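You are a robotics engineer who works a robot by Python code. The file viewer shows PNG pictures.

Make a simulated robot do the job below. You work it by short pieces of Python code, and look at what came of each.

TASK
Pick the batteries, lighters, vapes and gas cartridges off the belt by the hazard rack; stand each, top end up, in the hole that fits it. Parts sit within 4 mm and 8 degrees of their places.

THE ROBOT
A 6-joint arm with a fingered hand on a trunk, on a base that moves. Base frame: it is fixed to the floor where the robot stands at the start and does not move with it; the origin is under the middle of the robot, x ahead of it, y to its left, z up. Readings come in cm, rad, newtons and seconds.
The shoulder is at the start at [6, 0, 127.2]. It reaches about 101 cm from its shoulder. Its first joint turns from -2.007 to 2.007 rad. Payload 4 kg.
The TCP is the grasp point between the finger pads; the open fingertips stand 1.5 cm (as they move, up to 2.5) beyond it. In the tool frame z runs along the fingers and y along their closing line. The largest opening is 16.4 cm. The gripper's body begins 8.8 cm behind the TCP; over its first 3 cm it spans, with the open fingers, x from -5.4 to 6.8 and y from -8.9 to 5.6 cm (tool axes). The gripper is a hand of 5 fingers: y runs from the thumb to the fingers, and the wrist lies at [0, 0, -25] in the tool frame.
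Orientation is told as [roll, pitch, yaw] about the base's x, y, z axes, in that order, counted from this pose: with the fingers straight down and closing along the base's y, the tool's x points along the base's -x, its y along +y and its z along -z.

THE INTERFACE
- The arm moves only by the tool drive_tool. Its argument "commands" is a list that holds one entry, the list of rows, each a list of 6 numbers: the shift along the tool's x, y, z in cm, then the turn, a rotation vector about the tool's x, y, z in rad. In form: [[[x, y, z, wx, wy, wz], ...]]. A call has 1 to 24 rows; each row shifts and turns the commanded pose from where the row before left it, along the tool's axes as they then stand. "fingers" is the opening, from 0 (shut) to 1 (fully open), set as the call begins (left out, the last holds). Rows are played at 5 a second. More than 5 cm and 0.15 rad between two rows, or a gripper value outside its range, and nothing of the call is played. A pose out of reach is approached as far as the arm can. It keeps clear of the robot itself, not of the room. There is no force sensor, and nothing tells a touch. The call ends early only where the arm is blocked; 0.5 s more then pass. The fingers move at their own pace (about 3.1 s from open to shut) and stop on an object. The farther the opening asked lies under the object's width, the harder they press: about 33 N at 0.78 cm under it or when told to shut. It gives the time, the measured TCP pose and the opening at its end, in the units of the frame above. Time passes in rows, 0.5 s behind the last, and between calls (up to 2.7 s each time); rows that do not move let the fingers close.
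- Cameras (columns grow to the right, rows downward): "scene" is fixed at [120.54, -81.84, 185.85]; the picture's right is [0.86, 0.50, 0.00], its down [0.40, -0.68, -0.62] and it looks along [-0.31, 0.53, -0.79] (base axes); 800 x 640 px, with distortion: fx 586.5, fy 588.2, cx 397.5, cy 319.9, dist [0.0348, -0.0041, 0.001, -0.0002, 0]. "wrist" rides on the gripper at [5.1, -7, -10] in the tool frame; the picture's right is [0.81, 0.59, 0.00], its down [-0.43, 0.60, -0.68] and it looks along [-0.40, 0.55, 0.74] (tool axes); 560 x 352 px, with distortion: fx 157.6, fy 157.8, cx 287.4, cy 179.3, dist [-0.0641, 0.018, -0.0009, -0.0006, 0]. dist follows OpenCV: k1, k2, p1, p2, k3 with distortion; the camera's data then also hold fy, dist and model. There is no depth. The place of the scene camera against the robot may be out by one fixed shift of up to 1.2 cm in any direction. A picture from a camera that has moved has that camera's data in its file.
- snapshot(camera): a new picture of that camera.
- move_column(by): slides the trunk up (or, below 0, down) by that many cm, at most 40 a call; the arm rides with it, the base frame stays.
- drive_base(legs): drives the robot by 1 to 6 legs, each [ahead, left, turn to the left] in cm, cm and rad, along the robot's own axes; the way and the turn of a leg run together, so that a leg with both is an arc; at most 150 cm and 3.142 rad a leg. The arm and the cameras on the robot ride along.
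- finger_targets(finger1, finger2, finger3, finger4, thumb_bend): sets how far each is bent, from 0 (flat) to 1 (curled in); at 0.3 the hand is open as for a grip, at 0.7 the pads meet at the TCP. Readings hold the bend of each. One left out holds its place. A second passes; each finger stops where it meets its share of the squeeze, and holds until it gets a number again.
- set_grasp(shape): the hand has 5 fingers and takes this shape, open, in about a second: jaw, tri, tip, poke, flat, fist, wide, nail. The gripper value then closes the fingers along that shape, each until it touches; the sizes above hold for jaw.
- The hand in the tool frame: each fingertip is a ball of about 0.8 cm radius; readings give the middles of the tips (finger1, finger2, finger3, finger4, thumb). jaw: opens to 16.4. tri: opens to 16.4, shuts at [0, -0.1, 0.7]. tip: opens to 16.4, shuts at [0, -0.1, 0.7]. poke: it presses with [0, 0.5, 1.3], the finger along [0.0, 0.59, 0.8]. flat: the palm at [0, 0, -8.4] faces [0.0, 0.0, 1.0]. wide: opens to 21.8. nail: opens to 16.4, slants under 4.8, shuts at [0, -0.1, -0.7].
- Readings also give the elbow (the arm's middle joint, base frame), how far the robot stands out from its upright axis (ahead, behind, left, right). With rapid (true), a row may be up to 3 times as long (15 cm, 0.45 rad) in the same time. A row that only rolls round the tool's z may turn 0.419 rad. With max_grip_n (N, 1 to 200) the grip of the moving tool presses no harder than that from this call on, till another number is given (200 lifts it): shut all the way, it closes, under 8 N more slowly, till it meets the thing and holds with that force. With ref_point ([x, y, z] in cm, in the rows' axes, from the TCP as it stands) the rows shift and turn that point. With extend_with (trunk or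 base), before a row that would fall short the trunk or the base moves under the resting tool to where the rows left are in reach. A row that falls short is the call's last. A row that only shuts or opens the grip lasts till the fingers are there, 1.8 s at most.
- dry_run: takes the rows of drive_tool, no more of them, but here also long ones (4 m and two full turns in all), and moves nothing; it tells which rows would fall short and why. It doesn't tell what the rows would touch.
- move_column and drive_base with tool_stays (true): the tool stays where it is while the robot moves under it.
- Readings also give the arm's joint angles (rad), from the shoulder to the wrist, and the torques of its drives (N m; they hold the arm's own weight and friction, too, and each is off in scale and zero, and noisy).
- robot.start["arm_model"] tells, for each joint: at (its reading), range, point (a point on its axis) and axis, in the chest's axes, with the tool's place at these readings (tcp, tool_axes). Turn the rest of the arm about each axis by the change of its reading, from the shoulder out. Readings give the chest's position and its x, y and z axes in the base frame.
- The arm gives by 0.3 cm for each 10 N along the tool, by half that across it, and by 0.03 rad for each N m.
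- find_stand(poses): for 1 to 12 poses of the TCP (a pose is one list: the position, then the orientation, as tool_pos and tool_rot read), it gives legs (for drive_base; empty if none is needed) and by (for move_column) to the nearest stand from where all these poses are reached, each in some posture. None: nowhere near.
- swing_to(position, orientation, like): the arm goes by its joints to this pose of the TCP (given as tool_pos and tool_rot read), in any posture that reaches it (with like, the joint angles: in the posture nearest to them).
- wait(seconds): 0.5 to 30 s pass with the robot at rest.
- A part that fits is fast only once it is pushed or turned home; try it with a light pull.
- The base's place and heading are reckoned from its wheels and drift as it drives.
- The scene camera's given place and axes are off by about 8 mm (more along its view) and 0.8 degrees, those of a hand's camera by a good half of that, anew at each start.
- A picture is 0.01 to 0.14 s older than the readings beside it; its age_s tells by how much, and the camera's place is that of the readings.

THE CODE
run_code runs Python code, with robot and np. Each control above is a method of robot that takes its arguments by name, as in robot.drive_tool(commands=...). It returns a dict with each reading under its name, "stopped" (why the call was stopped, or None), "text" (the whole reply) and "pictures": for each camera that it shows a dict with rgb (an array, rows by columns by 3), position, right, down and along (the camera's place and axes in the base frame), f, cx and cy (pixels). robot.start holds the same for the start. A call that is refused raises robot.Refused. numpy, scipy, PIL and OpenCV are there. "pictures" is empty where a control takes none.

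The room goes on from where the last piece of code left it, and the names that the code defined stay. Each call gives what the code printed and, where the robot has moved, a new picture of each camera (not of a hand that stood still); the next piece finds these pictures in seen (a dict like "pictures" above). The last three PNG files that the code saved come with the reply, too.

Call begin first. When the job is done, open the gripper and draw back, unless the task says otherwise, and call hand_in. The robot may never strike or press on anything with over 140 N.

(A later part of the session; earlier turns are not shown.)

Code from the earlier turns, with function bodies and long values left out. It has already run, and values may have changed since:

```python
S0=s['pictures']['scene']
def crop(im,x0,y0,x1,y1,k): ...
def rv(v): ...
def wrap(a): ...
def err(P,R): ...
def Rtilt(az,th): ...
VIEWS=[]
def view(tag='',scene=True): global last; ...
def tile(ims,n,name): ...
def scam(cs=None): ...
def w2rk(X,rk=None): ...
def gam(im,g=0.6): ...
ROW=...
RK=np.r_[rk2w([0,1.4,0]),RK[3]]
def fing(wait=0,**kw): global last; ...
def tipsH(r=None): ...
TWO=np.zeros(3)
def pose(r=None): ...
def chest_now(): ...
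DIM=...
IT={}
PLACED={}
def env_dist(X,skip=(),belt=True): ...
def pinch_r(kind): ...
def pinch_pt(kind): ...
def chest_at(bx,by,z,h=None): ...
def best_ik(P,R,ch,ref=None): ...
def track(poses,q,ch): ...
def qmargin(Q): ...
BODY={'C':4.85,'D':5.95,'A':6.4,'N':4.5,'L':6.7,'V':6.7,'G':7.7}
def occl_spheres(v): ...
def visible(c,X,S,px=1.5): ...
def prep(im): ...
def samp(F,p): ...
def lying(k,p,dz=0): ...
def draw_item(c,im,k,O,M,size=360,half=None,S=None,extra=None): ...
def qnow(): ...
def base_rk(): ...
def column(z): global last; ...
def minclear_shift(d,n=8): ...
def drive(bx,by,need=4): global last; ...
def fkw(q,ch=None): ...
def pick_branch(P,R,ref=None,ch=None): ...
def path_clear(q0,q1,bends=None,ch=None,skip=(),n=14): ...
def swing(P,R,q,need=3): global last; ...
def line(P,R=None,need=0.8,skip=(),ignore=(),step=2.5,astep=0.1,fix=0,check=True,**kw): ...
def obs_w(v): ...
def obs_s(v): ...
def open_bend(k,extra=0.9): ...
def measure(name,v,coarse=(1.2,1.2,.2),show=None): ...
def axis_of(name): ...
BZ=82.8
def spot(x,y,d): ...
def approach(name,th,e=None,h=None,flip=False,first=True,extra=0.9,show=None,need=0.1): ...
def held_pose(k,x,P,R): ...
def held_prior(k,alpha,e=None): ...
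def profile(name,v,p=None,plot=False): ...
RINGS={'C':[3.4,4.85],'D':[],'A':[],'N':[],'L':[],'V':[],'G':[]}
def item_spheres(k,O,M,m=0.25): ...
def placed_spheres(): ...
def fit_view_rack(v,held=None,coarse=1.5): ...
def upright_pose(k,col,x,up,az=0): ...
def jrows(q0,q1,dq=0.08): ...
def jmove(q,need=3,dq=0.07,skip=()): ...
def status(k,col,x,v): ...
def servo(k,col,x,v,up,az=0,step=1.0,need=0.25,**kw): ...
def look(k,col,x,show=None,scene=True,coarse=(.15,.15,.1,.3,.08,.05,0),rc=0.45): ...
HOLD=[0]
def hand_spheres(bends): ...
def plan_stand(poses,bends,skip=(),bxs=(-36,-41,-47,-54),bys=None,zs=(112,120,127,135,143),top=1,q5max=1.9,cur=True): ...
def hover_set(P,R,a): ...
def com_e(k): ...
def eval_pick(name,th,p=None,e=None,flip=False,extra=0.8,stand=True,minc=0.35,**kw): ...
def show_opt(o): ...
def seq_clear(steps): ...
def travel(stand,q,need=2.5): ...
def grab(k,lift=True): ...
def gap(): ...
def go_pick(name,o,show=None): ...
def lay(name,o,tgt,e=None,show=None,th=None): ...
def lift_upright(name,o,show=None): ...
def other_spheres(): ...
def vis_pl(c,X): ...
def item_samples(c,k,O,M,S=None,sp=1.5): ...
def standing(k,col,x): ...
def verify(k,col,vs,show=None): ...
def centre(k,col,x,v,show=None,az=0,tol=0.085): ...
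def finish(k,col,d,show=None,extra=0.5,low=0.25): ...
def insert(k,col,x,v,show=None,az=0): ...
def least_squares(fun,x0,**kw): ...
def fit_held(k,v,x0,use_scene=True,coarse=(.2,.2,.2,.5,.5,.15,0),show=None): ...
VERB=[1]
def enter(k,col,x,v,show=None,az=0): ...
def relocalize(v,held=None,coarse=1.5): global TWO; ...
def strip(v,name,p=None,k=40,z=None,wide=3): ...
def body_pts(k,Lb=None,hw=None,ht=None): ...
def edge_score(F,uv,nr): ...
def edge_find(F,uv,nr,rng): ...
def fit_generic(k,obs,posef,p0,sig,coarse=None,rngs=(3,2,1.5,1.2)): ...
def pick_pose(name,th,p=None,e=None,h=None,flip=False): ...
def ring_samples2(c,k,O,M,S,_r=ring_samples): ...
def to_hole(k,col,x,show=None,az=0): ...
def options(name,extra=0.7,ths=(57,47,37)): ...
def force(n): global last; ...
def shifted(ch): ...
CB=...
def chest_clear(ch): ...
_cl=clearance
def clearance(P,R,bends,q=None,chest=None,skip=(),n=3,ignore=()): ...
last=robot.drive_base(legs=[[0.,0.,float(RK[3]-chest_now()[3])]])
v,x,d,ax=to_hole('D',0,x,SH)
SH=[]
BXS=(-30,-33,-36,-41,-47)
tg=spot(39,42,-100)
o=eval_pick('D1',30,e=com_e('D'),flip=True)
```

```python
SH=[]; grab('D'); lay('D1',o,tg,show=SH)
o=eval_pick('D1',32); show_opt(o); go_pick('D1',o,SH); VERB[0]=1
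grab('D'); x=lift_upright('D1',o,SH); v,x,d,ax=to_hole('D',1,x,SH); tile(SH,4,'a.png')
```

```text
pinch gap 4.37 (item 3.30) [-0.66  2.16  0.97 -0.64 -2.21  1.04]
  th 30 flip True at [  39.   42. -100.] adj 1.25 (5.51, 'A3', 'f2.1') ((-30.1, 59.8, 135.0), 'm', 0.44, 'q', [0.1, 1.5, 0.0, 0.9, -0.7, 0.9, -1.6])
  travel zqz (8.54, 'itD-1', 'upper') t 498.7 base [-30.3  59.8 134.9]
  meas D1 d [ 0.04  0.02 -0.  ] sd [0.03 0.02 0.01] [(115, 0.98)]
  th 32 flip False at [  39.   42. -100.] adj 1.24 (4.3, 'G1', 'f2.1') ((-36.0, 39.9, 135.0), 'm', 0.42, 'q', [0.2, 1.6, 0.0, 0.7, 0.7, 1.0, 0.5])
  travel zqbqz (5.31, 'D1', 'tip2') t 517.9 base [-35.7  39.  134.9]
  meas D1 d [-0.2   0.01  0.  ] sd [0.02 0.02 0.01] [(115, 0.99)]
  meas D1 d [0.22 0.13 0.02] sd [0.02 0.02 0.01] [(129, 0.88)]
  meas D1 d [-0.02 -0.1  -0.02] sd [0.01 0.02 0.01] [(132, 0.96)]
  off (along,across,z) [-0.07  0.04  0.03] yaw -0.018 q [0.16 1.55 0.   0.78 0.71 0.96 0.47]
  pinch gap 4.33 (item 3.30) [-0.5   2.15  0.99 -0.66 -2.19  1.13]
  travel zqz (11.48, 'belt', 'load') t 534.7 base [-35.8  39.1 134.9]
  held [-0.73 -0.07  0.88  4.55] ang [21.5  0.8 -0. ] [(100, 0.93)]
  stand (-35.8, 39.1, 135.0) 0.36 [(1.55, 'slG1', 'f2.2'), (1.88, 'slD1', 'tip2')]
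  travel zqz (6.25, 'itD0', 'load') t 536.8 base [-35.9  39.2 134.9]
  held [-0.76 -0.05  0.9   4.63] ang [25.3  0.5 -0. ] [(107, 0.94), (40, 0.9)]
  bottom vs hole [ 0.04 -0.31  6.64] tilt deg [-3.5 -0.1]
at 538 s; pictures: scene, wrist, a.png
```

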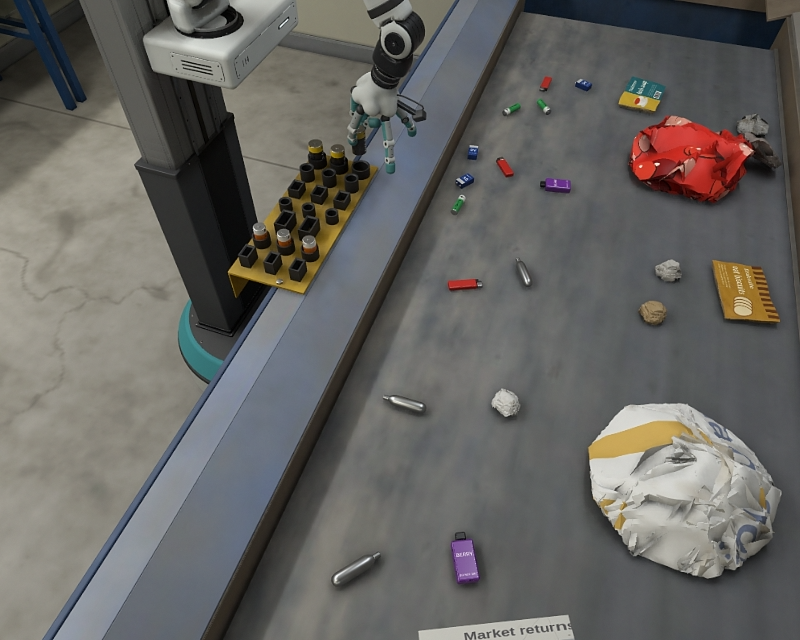

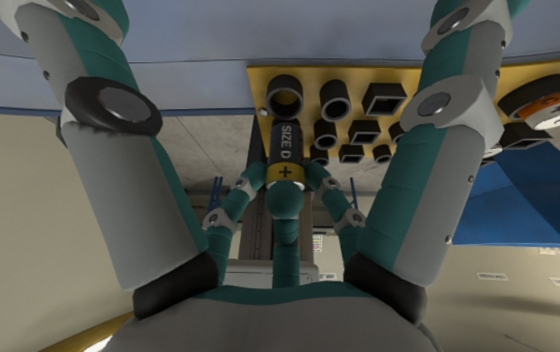

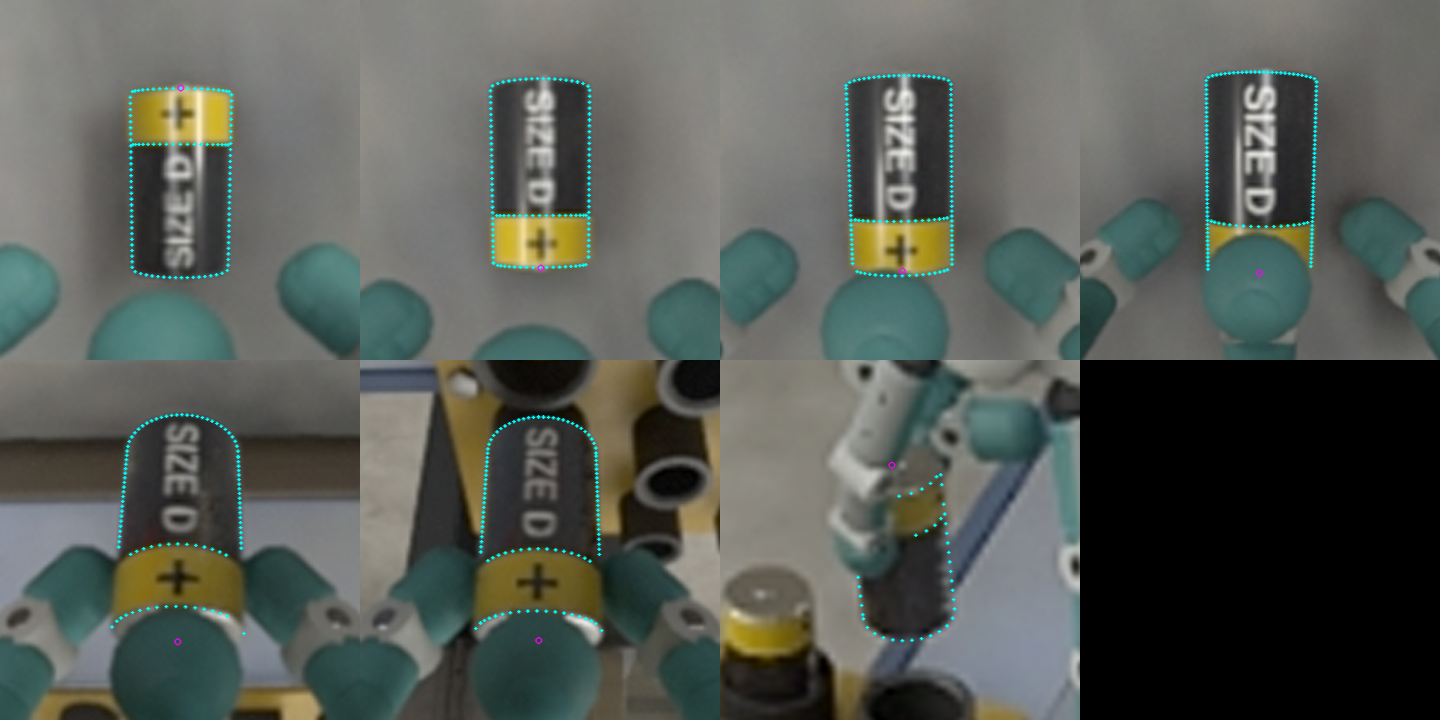

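```python
VERB[0]=0; SH=[]; insert('D',1,x,v,SH)
HMIN={'N':1.05,'A':1.02,'L':0.95,'V':1.05,'G':1.15,'C':1.3,'D':1.7}
def pick_pose(name,th,p=None,e=None,h=None,flip=False):
    k=name[0];L,hw,ht,e0=DIM[k];p=IT[name] if p is None else p;e=e0 if e is None else e
    a=np.array([np.cos(p[2]),np.sin(p[2]),0]); G=np.r_[p[:2],BZ+(h or HMIN[k])]+a*(L/2-e)
    R=Rtilt(np.degrees(p[2])+(0 if flip else 180),th); return G-R@pinch_pt(k),R
force(14); o=eval_pick('N1',52,minc=0.3); show_opt(o); travel(o['st']['stand'],o['st']['Q'][-1])
b_=open_bend('N'); fing(0,finger2=b_,finger4=b_); P,R=pick_pose('N1',52); vs=[]
for off in (axis_of('N1')*5+[0,0,9],axis_of('N1')*4+[0,0,5]): line(P+off,R); vs.append(view('N1'))
p,ql=measure('N1',vs[0],(1.5,1.5,.25),SH); IT['N1']=p; p,ql=measure('N1',vs[1],(.5,.5,.1),SH); IT['N1']=p
print([profile('N1',v) for v in vs]); tile(SH,3,'a.png'); tile([strip(v,'N1',z=0.86) for v in vs],2,'b.png')
```

```text
bottom vs hole [0.05 0.09 2.9 ] tilt deg [-1.5  0.3] 
  bottom vs hole [-0.03  0.06  2.78] tilt deg [-0.2 -0.6] 
  bottom vs hole [-0.14  0.1   1.77] tilt deg [1.6 0.4] 
  tips moved 0.05
  release at up 0.27 [(1.49, 'slG1', 'tip2')]
  STANDS D 1 offset [0.03 0.06 0.08] tilt [-0.9  0.1] [(64, 0.88), (34, 0.97)]
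  th 52 flip False at [ 50. 118. 161.] adj 0.35 (2.64, 'L1', 'f3.0') ((-36.0, 86.2, 112.0), 'm', 0.56, 'q', [-0.6, 1.3, 0.0, 0.9, -1.2, 0.7, -2.1])
  travel zbqz (9.75, 'itD1', 'tip2') t 568.2 base [-36.4  86.6 112.1]
  meas N1 d [ 0.07 -0.09 -0.09] sd [0.06 0.04 0.03] [(50, 0.96)]
  meas N1 d [-0.01  0.05  0.  ] sd [0.04 0.03 0.02] [(60, 1.0)]
[[(np.float64(-0.04), 32), (np.float64(0.5), 47), (np.float64(0.86), 44), (np.float64(1.6), 52), (np.float64(2.6), 38), (np.float64(3.2), 65), (np.float64(4.42), 90)], [(np.float64(-0.02), 43), (np.float64(0.56), 59), (np.float64(0.9), 56), (np.float64(1.54), 58), (np.float64(2.66), 47), (np.float64(3.24), 72), (np.float64(4.42), 121)]]
at 571 s; pictures: scene, wrist, a.png, b.png
```

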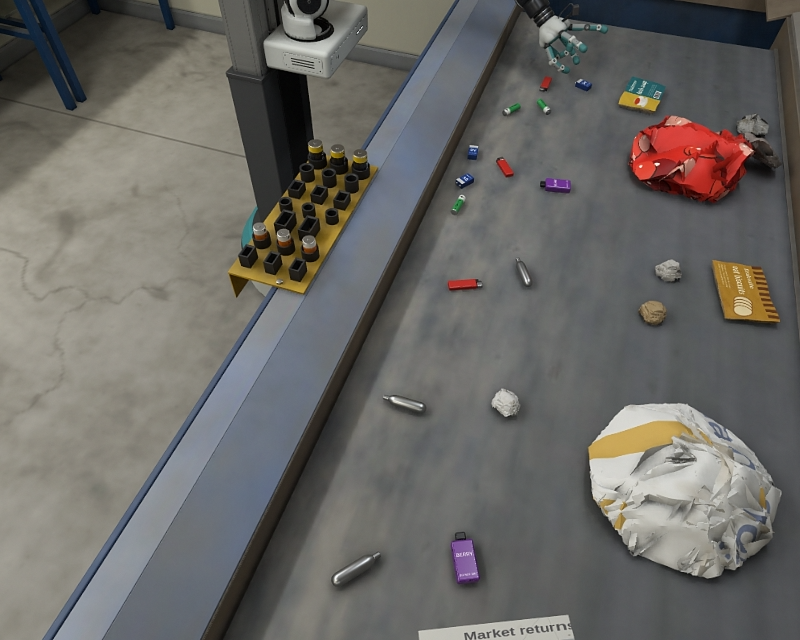

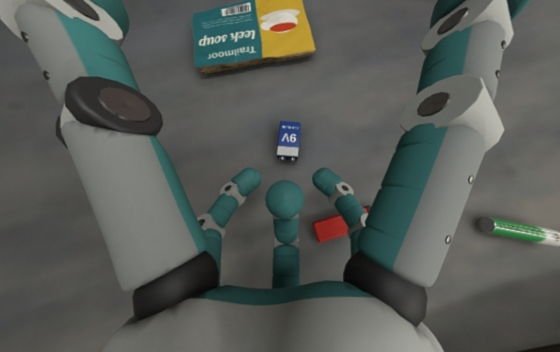

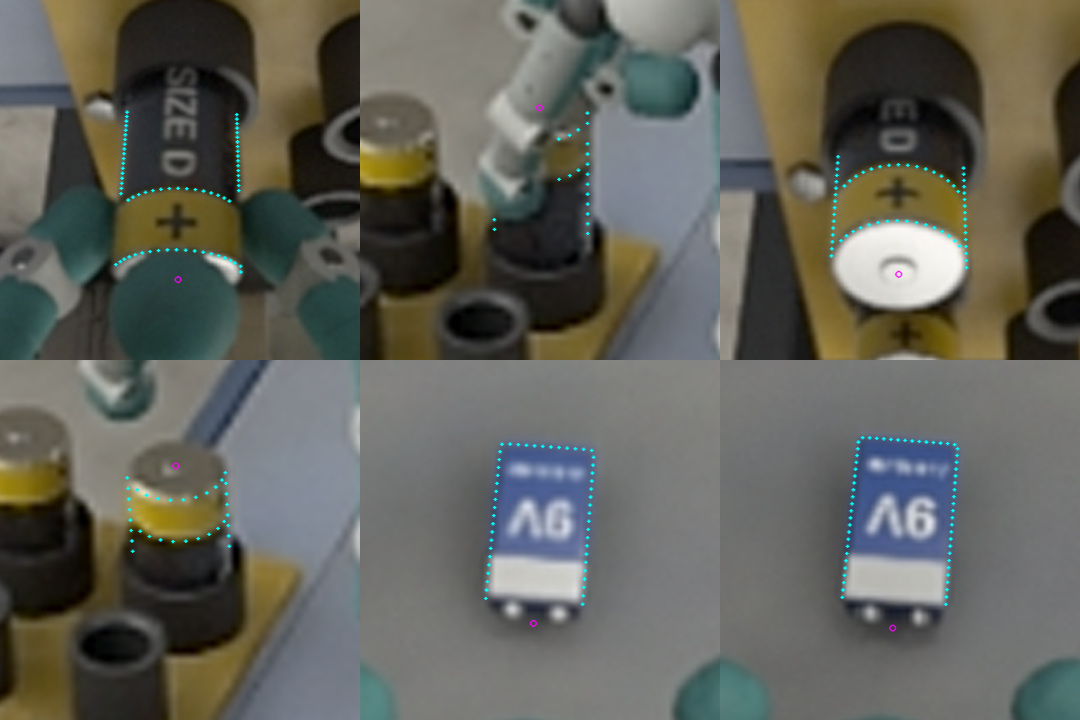

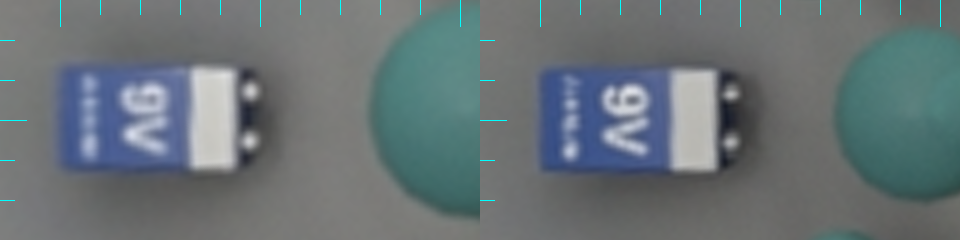

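```python
BODY['N']=4.42; RINGS['N']=[3.22,4.42]; dL=4.85-4.7; IT['N1'][:2]-=axis_of('N1')[:2]*dL/2; DIM['N']=(4.7,1.3,0.85,1.3)
SH=[]; d,ql=approach('N1',52,extra=0.8,show=SH,need=0.0); VERB[0]=1
assert abs(d[1])<0.3 and abs(d[0])<0.3
grab('N'); x=lift_upright('N1',o,SH); tile(SH,4,'a.png'); print(gap())
```

```text
meas N1 d [ 0.03  0.01 -0.01] sd [0.03 0.03 0.02] [(84, 1.0)]
  meas N1 d [-0.06 -0.15  0.  ] sd [0.03 0.02 0.02] [(89, 0.79)]
  meas N1 d [0.01 0.17 0.01] sd [0.03 0.02 0.01] [(103, 0.81)]
  off (along,across,z) [-0.03  0.08 -0.17] yaw 0.007 q [-0.56  1.35  0.    0.72 -1.1   0.82 -2.09]
  pinch gap 4.04 (item 2.60) [-0.63  2.15  0.57 -0.62 -1.89  0.52]
  travel zqz (11.75, 'belt', 'load') t 602.1 base [-36.3  86.6 134.9]
  held [-0.94  0.09  0.52  3.49] ang [ 0.4 -0.2 -2.3] [(68, 0.99)]
4.0245036152747415
at 602 s; pictures: scene, wrist, a.png
```

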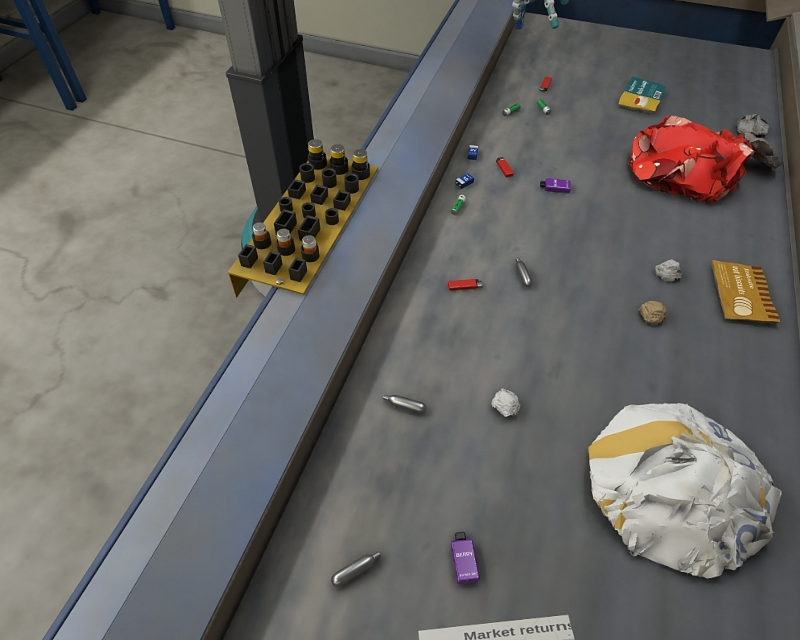

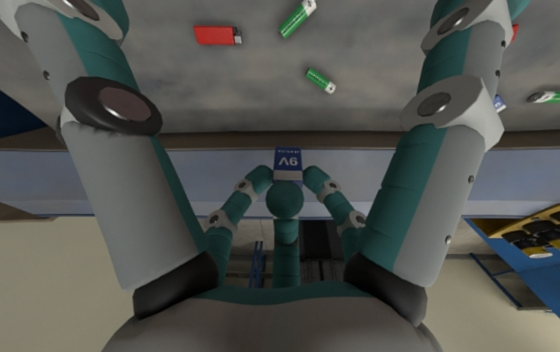

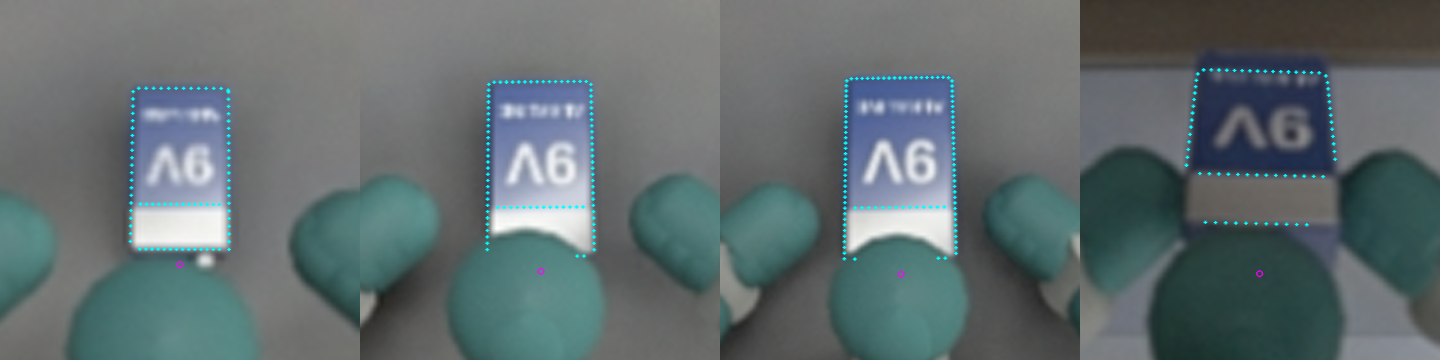

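```python
def to_hole(k,col,x,show=None,az=0,wide=True):
    h=ROW[k][1]; ps=[upright_pose(k,col,x,u,az) for u in(0.3,3,6,12)]; B=last['bend']; far=abs(az)>90
    s_=plan_stand(ps,B,bxs=(-52,-60,-68,-75) if far else(-36,-42,-48,-54),bys=np.array([-16,-5,5,16] if far else[-16,-5,5])+ROW[k][0],zs=(108,114,120,127) if far else(120,127,135),q5max=1.2)[0]; print('  stand',s_['stand'],s_['m'],clearance(*ps[0],B,n=2))
    HOLD[0]=DIM[k][0]*0.75
    try: travel(s_['stand'],s_['Q'][-1],need=2)
    finally: HOLD[0]=0
    tall=max([DIM[kk][0] for kk,c in PLACED if abs(ROW[kk][0]-ROW[k][0])<7]+[h+2])
    line(*upright_pose(k,col,x,max(h+3.5,tall+0.8),az)); return look(k,col,x,show,rc=1.8,coarse=(.25,.15,.1,.35,.22,.06,0))
x[4]=np.radians(10); x[0]=-0.75; SH=[]; v,x,d,ax=to_hole('N',0,x,SH); tile(SH,2,'a.png')
```

```text
stand (-48.0, 28.3, 135.0) 0.53 [(0.45, 'slN0', 'tip4'), (0.82, 'slG0', 'f4.2')]
  travel zbqz (4.79, 'itD1', 'load') t 608.0 base [-47.7  28.3 134.8]
  rack dv [-0.49 -0.75 -0.03  0.02  0.07 -0.92] n 489 med 0.10
  held [-0.94  0.09  0.57  3.63] ang [ 9.3 -0.8 -4.4] [(74, 0.99), (29, 0.93)]
  bottom vs hole [-0.99 -0.54  5.42] tilt deg [ 0.7 -0.7] yaw 2.6
at 610 s; pictures: scene, wrist, a.png
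```

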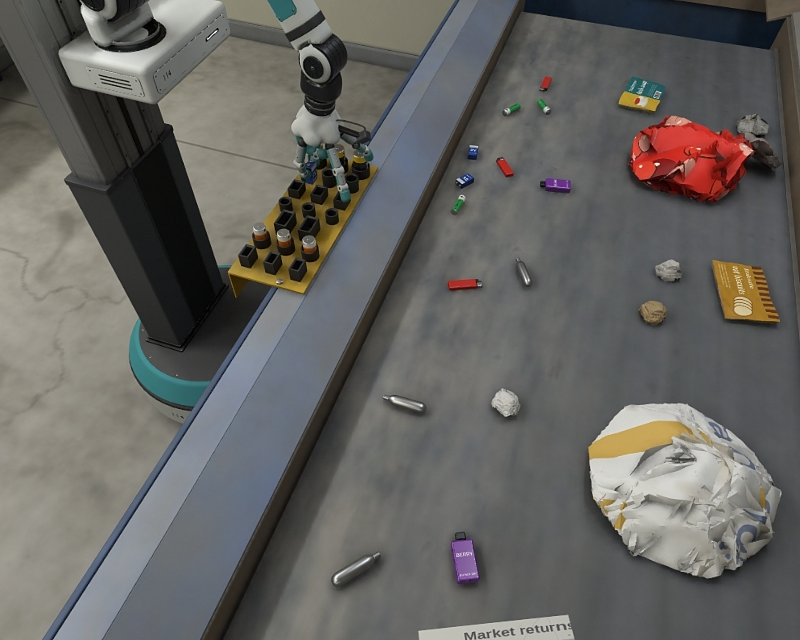

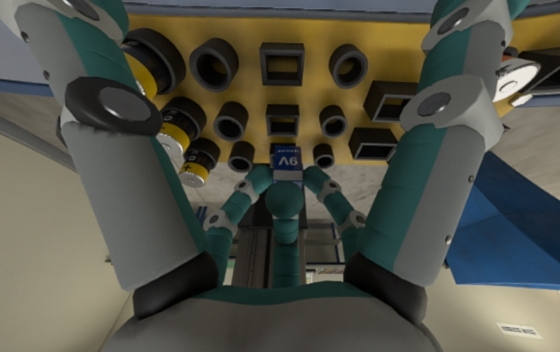

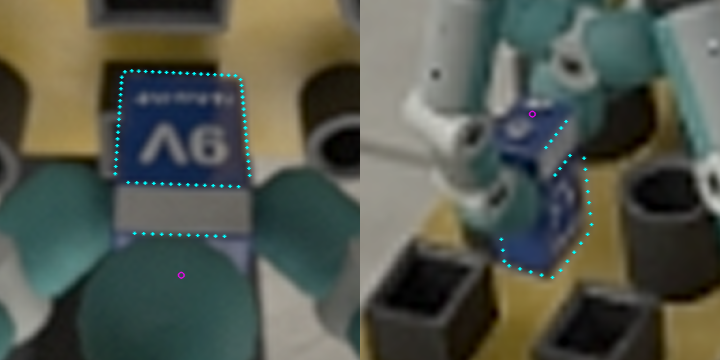

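```python
SH=[]; v,x,d=centre('N',0,x,v,SH); v,x,d=enter('N',0,x,v,SH); tile(SH,4,'a.png')
```

```text
held [-1.    0.03  0.59  3.66] ang [ 9.2  1.2 -3.1] [(75, 0.96), (27, 1.0)]
  bottom vs hole [-0.14 -0.15  3.03] tilt deg [-0.1  2.1] yaw -1.5
  held [-1.08  0.04  0.61  3.73] ang [10.2  1.4 -2.9] [(75, 0.92), (28, 0.96)]
  bottom vs hole [ 0.13 -0.06  2.77] tilt deg [-1.1  0.6] yaw -0.1
  held [-1.13  0.11  0.63  3.78] ang [ 9.9 -1.9 -3.8] [(76, 0.95), (27, 0.96)]
  bottom vs hole [-0.05  0.22  2.73] tilt deg [ 0.4 -3.5] yaw 0.7
  held [-1.1   0.08  0.62  3.76] ang [10.1 -1.  -3.1] [(75, 0.96), (27, 0.96)]
  bottom vs hole [ 0.02 -0.05  2.86] tilt deg [0.1 0.7] yaw -0.4
  held [-1.09  0.11  0.62  3.73] ang [ 8.7 -1.  -3.7] [(48, 0.9), (13, 1.0)]
  bottom vs hole [-0.05  0.03  1.6 ] tilt deg [1.4 0.2] yaw 0.2
  tips moved 0.00
at 614 s; pictures: scene, wrist, a.png
```

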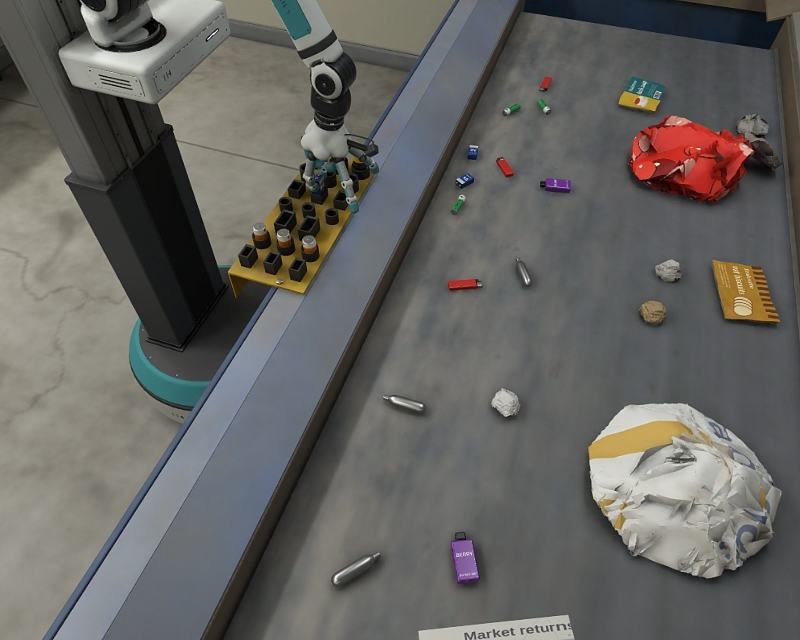

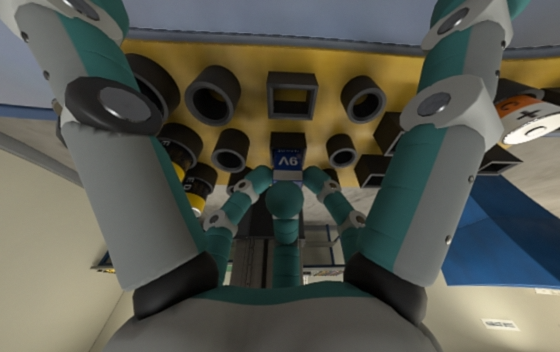

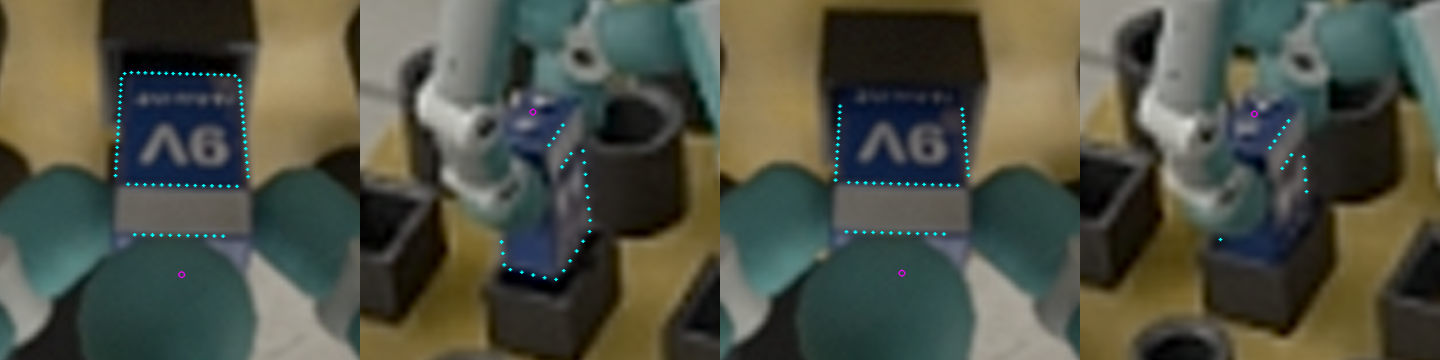

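```python
SH=[]; finish('N',0,d,SH); tile(SH,2,'a.png')
for n_ in ('N2','N3'):
    p,sd,ql=fit_generic('N',[(scam(),S0['rgb'],None)],lambda x:lying('N',x),IT[n_],[.5,.5,.15],np.array([.4,.4,.12]),(1.5,1.2)); IT[n_]=p; print(n_,w2rk(np.r_[p[:2],0])[:2],np.degrees(wrap(p[2]-RK[3])),ql)
CROSS=[0]   # +1/-1: pinch along the item's length, camera on the item's +y/-y side
_pr=lambda k:(DIM[k][1]+0.8)/0.951
def pinch_r(k): return (BODY[k]/2+0.1+0.8)/0.951 if CROSS[0] else _pr(k)
def pick_pose(name,th,p=None,e=None,h=None,flip=False):
    k=name[0];L,hw,ht,e0=DIM[k];p=IT[name] if p is None else p;e=e0 if e is None else e
    a=np.array([np.cos(p[2]),np.sin(p[2]),0])
    if CROSS[0]: G=np.r_[p[:2],BZ+(h or HMIN[k])]+a*(BODY[k]/2+0.05-L/2); R=Rtilt(np.degrees(p[2])+90*CROSS[0],th)
    else: G=np.r_[p[:2],BZ+(h or HMIN[k])]+a*(L/2-e); R=Rtilt(np.degrees(p[2])+(0 if flip else 180),th)
    return G-R@pinch_pt(k),R
for th in (-4,0,6):
    for e in (2.4,3.0):
        P,R=pick_pose('N3',th,e=e); b_=open_bend('N',0.55); print('N3',th,e,clearance(P,R,[0,b_,1,b_,0],skip=['N3'],n=4))
CROSS[0]=-1
for th in (-4,0,6):
    P,R=pick_pose('N2',th); b_=open_bend('N',0.55); print('N2 cross',th,clearance(P,R,[0,b_,1,b_,0],skip=['N2'],n=4))
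CROSS[0]=0
```

```text
release at up 0.50 [(0.76, 'slG0', 'f4.2')]
  STANDS N 0 offset [-0.03  0.01 -0.03] tilt [0.5 0.3] [(40, 1.0), (31, 0.81)]
N2 [25.546 70.597] 99.04594655036612 [(36, 1.0)]
N3 [26.513 57.131] -125.43554149244945 [(49, 0.96)]
N3 -4 2.4 [(-0.39, 'N2', 'tip5'), (0.24, 'belt', 'tip2'), (0.77, 'rail', 'f4.1'), (2.18, 'L2', 'tip1')]
N3 -4 3.0 [(-0.3, 'N2', 'tip5'), (0.24, 'belt', 'tip2'), (1.12, 'rail', 'f4.1'), (1.99, 'L2', 'tip1')]
N3 0 2.4 [(0.23, 'belt', 'tip2'), (0.33, 'N2', 'tip5'), (0.59, 'rail', 'f4.1'), (2.5, 'L2', 'tip1')]
N3 0 3.0 [(0.23, 'belt', 'tip2'), (0.35, 'N2', 'tip5'), (0.93, 'rail', 'f4.1'), (2.33, 'L2', 'tip1')]
N3 6 2.4 [(0.21, 'belt', 'tip2'), (0.32, 'rail', 'f4.1'), (1.39, 'N2', 'tip5'), (2.71, 'A3', 'f2.1')]
N3 6 3.0 [(0.21, 'belt', 'tip2'), (0.66, 'rail', 'f4.1'), (1.39, 'N2', 'tip5'), (3.05, 'L2', 'tip1')]
N2 cross -4 [(0.09, 'L2', 'tip1'), (0.24, 'belt', 'tip2'), (2.88, 'rail', 'f3.0'), (4.78, 'N3', 'f2.1')]
N2 cross 0 [(0.23, 'belt', 'tip2'), (0.83, 'L2', 'tip1'), (2.45, 'rail', 'f3.0'), (4.78, 'N3', 'f2.1')]
N2 cross 6 [(0.21, 'belt', 'tip2'), (1.8, 'rail', 'f3.0'), (1.92, 'L2', 'tip1'), (4.77, 'N3', 'f2.1')]
at 620 s; pictures: scene, wrist, a.png
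```

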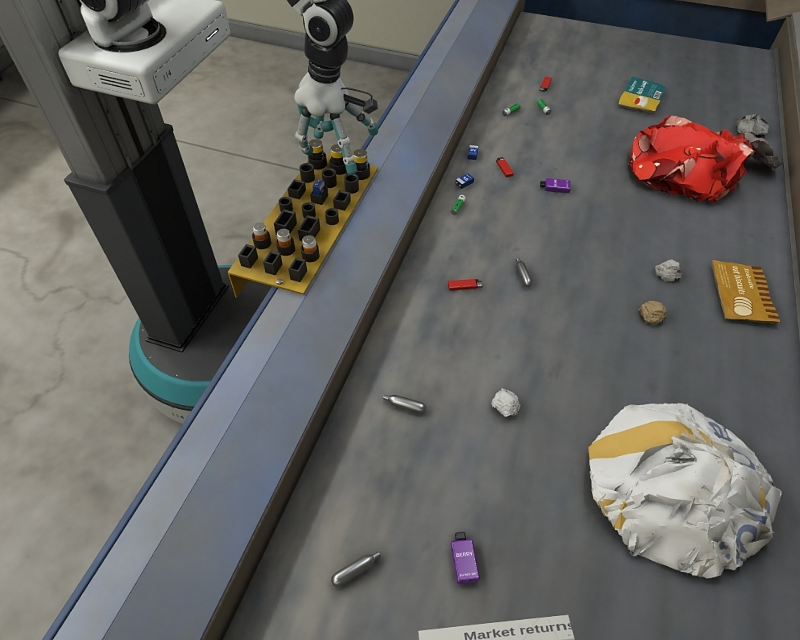

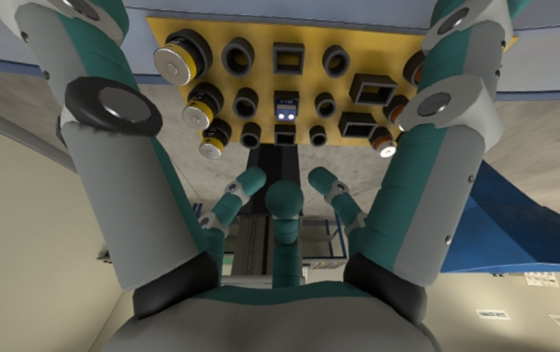

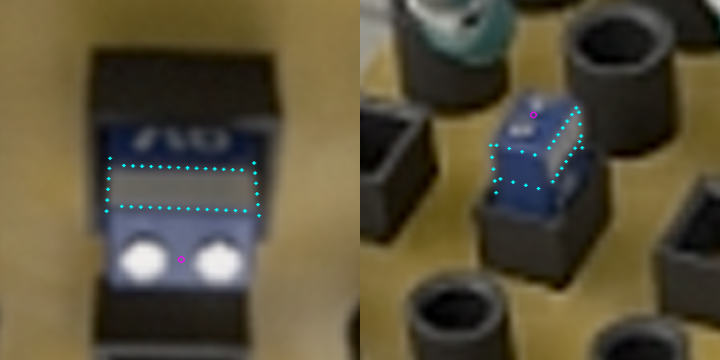

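```python
def approach_near(name,o,show=None,need=0.0):
    "straight down, after tying the odometry to the item's place in the scene picture"
    global TWO
    k=name[0]; kw=dict(e=o['e'],flip=o['flip']); th=o['th']; b_=open_bend(k,o['extra']); fing(0,finger2=b_,finger4=b_)
    P,R=pick_pose(name,th,**kw); line(P+[0,0,9],R); v=view(name); p,ql=measure(name,v,show=show)
    if ql[1]<0.6 or np.linalg.norm(p[:2]-IT[name][:2])>1.3: raise RuntimeError('poor fit')
    TWO[:2]+=IT[name][:2]-p[:2]; IT[name][2]=p[2]
    P,R=pick_pose(name,th,**kw); line(P+[0,0,DIM[k][2]+1.8],R,need=0.3,skip=[name],fix=1); v=view(name); p,ql=measure(name,v,(.4,.4,.08),show=show)
    if ql[1]<0.6 or np.linalg.norm(p[:2]-IT[name][:2])>0.5: raise RuntimeError('poor fit 2')
    IT[name]=p; P,R=pick_pose(name,th,**kw); print('  ',clearance(P,R,last['bend'],skip=[name]))
    line(P,R,fix=2,need=need,skip=[name],step=1.0); v=view(name); p,ql=measure(name,v,(.25,.25,.06),show=show)
    d=(pose()[0]-pick_pose(name,th,p=p,**kw)[0])@rv([0,0,p[2]]); print('  off (along,across,z)',d.round(2),'yaw %.3f'%(p[2]-IT[name][2])); IT[name]=p; return d,ql
CROSS[0]=-1; VERB[0]=0; SH=[]
o=eval_pick('N2',3,e=2.4,extra=0.7,minc=0.3); show_opt(o); travel(o['st']['stand'],o['st']['Q'][-1]); approach_near('N2',o,SH); tile(SH,3,'a.png')
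```

```text
th 3 flip False at [26. 71. 99.] adj 0.79 (1.38, 'L2', 'tip1') ((-47.0, 58.5, 120.0), 'm', 0.41, 'q', [-0.2, 1.1, 0.0, 1.1, -0.0, 0.8, 2.5])
  travel zbqz (7.45, 'rail', 'tip4') t 627.7 base [-47.   58.3 119.9]
  meas N2 d [-0.27  0.34  0.01] sd [0.03 0.03 0.02] [(101, 0.91)]
  meas N2 d [ 0.15 -0.08  0.  ] sd [0.02 0.02 0.01] [(118, 0.9)]
   [(0.22, 'belt', 'tip2'), (1.38, 'L2', 'tip1'), (2.27, 'rail', 'f3.0')]
  meas N2 d [-0.11  0.03 -0.  ] sd [0.02 0.02 0.01] [(98, 0.86)]
  off (along,across,z) [-0.05 -0.14  0.03] yaw -0.003
at 633 s; pictures: scene, wrist, a.png
```

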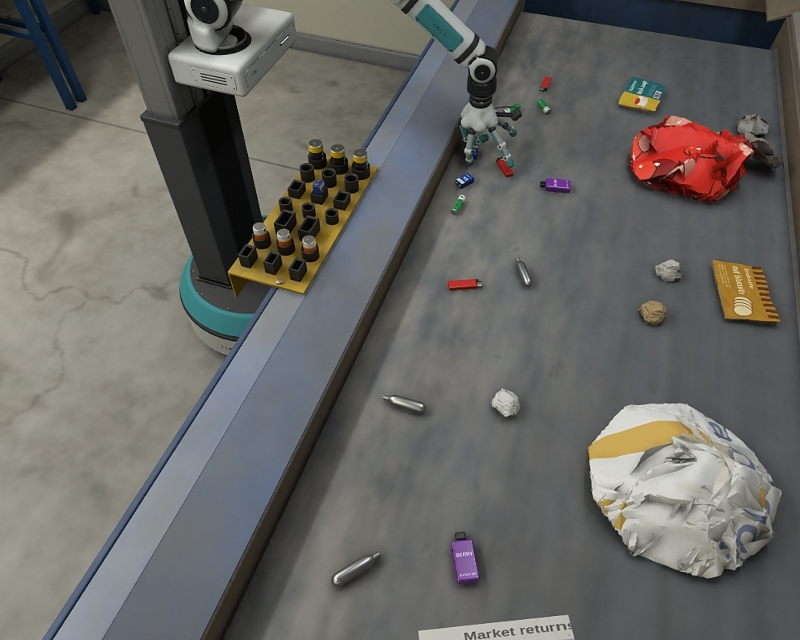

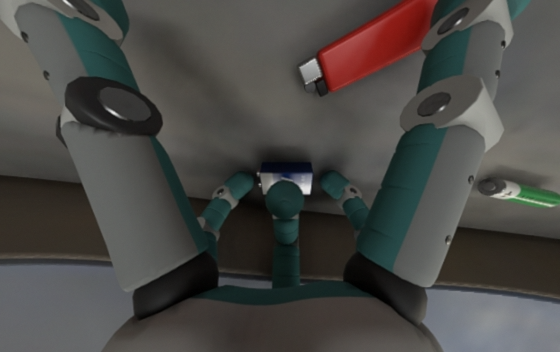

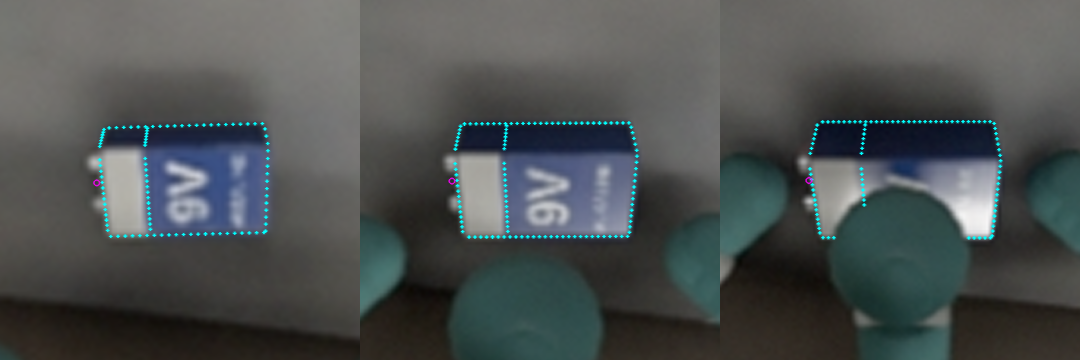

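```python
def grab(k,lift=True):
    fing(0.8,finger2=0.74,finger4=0.74); t=tipsH()[[1,3]]; w=t[0,1]-t[1,1]; W=BODY[k]+0.1 if CROSS[0] else 2*DIM[k][1]; print('  pinch gap %.2f (item %.2f)'%(w,W),t.ravel().round(2))
    if not 0.45<w-W<1.85: raise RuntimeError('odd pinch')
SH=[]; grab('N'); lay('N2',o,spot(41,8,172),show=SH); CROSS[0]=0
o=eval_pick('N2',52,minc=0.3); show_opt(o); go_pick('N2',o,SH); tile(SH,4,'a.png')
```

```text
pinch gap 7.51 (item 4.52) [-1.18  3.68  0.78 -1.19 -3.83  0.74]
Traceback (most recent call last):
  File "code76", line 5, in <module>
    SH=[]; grab('N'); lay('N2',o,spot(41,8,172),show=SH); CROSS[0]=0
           ~~~~^^^^^
  File "code76", line 4, in grab
    if not 0.45<w-W<1.85: raise RuntimeError('odd pinch')
                          ^^^^^^^^^^^^^^^^^^^^^^^^^^^^^^^
RuntimeError: odd pinch
at 635 s; pictures: scene, wrist
```

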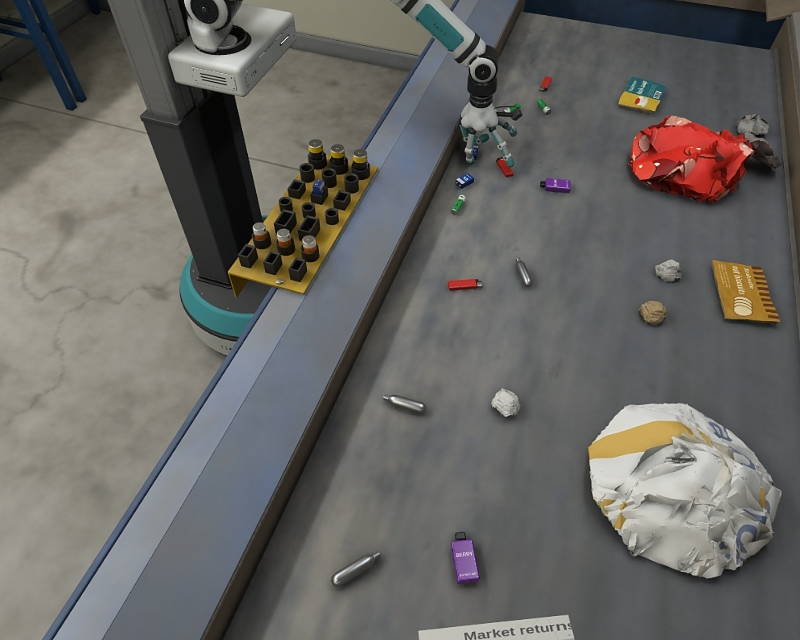

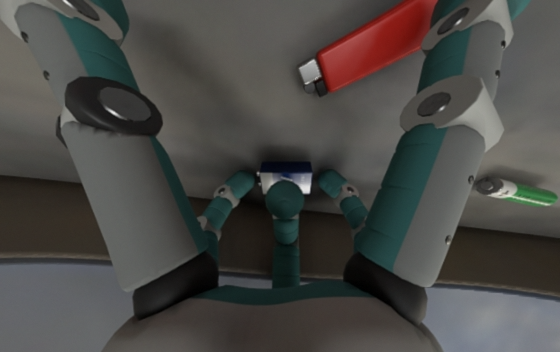

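```python
print(last['bend'],last['joint torques'],err(*pick_pose('N2',3)))
last=robot.wait(seconds=1); print(gap(),last['bend'])
line(pose()[0]+[0,0,0.25],check=False); print(gap(),tipsH()[[1,3]].ravel(),err(*pick_pose('N2',3)))
fing(1.0,finger2=0.74,finger4=0.74); print(gap(),tipsH()[[1,3]].ravel(),last['bend'])
```

```text
[0.0, 0.55, 1.0, 0.54, 0.0] [-0.63, -24.99, 1.68, -4.73, -0.13, -0.68, -0.14] (array([ 0.16, -0.01,  0.12]), array([ 0.   , -0.001,  0.003]))
7.46241526874699 [0.0, 0.55, 1.0, 0.54, 0.0]
7.390362838992795 [-1.223  3.608  0.75  -1.191 -3.783  0.8  ] (array([ 0.18, -0.03,  0.26]), array([ 0.002, -0.   ,  0.004]))
6.8030117774507515 [-1.056  3.276  0.9   -1.203 -3.527  0.93 ] [0.0, 0.57, 1.0, 0.55, 0.0]
at 639 s; pictures: scene, wrist
```

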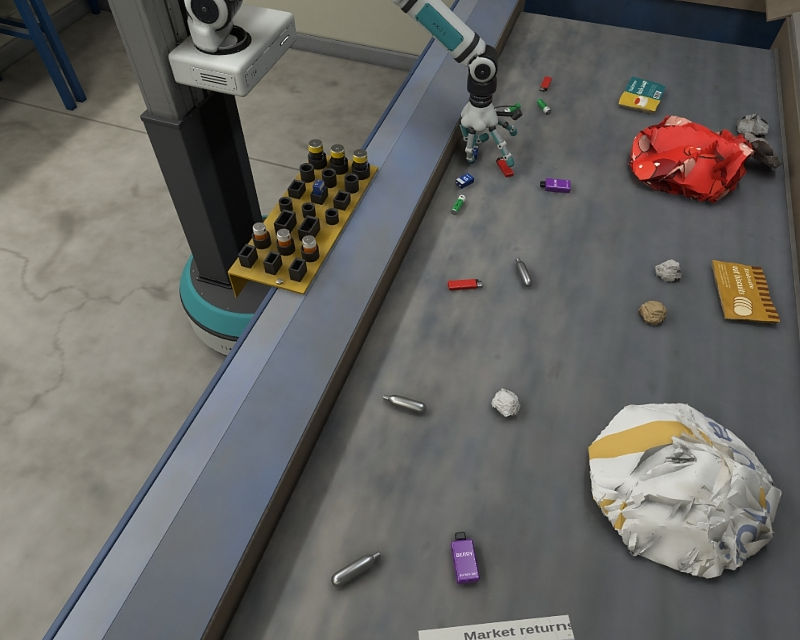

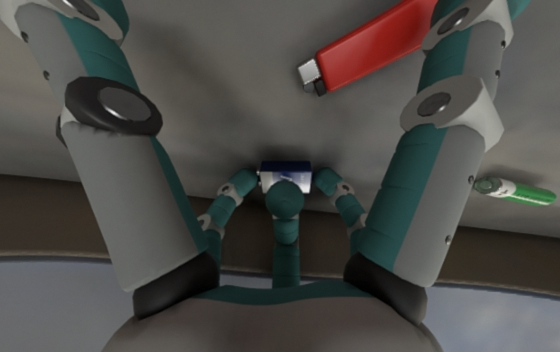

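```python
vs=[v for v in VIEWS if v['tag']=='N2'][-2:]+[view('N2')]
for v in vs:
    p,sd,ql=fit_generic('N',[obs_w(v)],lambda x:lying('N',x[:3],x[3]),np.r_[IT['N2'],0],[1,1,.2,.6],np.array([.3,.3,.05,.4])); print(p,sd,ql,v['P'])
line(pose()[0]+[0,0,0.22],check=False); print(err(*pick_pose('N2',3)))
fing(1.0,finger2=0.74,finger4=0.74); print(gap(),tipsH()[[1,3]].ravel(),last['bend'])
```

```text
[68.273 53.211  1.936 -0.085] [0.059 0.03  0.014 0.097] [(118, 0.86)] [69.079 53.711 87.17 ]
[68.199 53.26   1.931 -0.026] [0.052 0.025 0.014 0.076] [(98, 0.85)] [69.305 53.535 84.63 ]
[68.179 53.194  1.93   0.067] [0.059 0.026 0.014 0.087] [(94, 0.83)] [69.332 53.434 84.95 ]
(array([ 0.15, -0.11,  0.37]), array([-0.001, -0.002,  0.002]))
6.137730433631589 [-0.821  2.698  1.    -1.152 -3.44   1.07 ] [0.0, 0.59, 1.0, 0.55, 0.0]
at 642 s; pictures: scene, wrist
```

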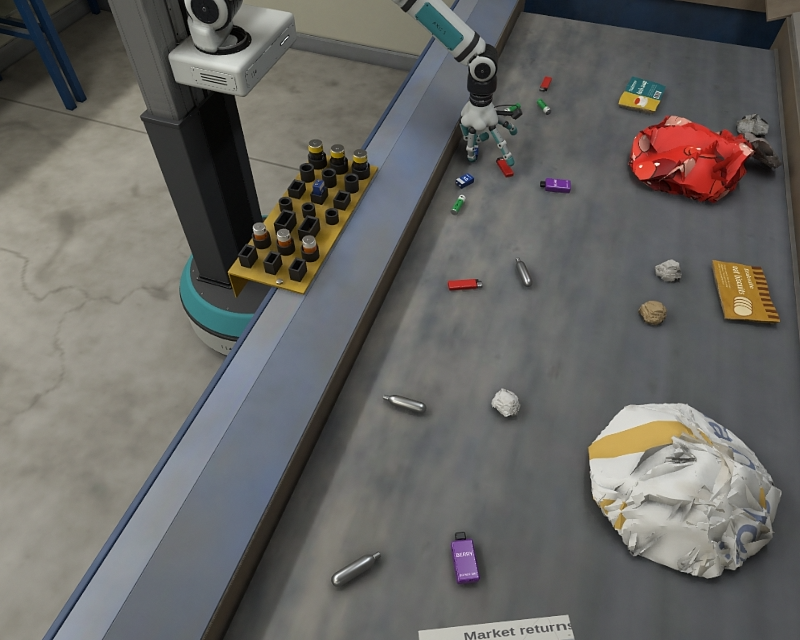

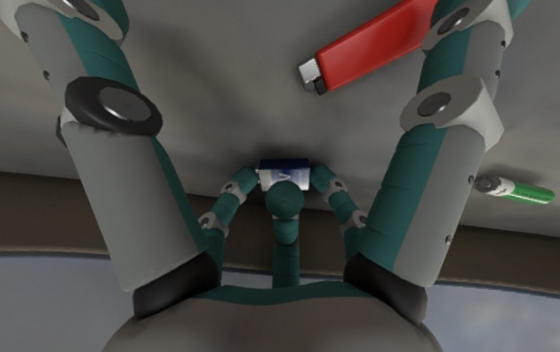

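```python
P,R=pose(); HM_=P[2]-pick_pose('N2',3)[0][2]; v0=view('N2')
line(P+[0,0,0.4],check=False); fing(0.6,finger2=0.74,finger4=0.74); print(gap()); line(P+[0,0,2],check=False,step=1); print(gap(),tipsH()[[1,3]].ravel()); v=view('N2')
tile([crop(gam(a['w']['rgb']),220,130,350,230,4) for a in (v0,v)]+[crop(gam(a['s']['rgb']),440,120,505,170,8) for a in (v0,v)],2,'a.png')
```

```text
5.9921073746441
6.074527273560692 [-0.749  2.695  1.22  -1.133 -3.38   1.22 ]
at 645 s; pictures: scene, wrist, a.png
```

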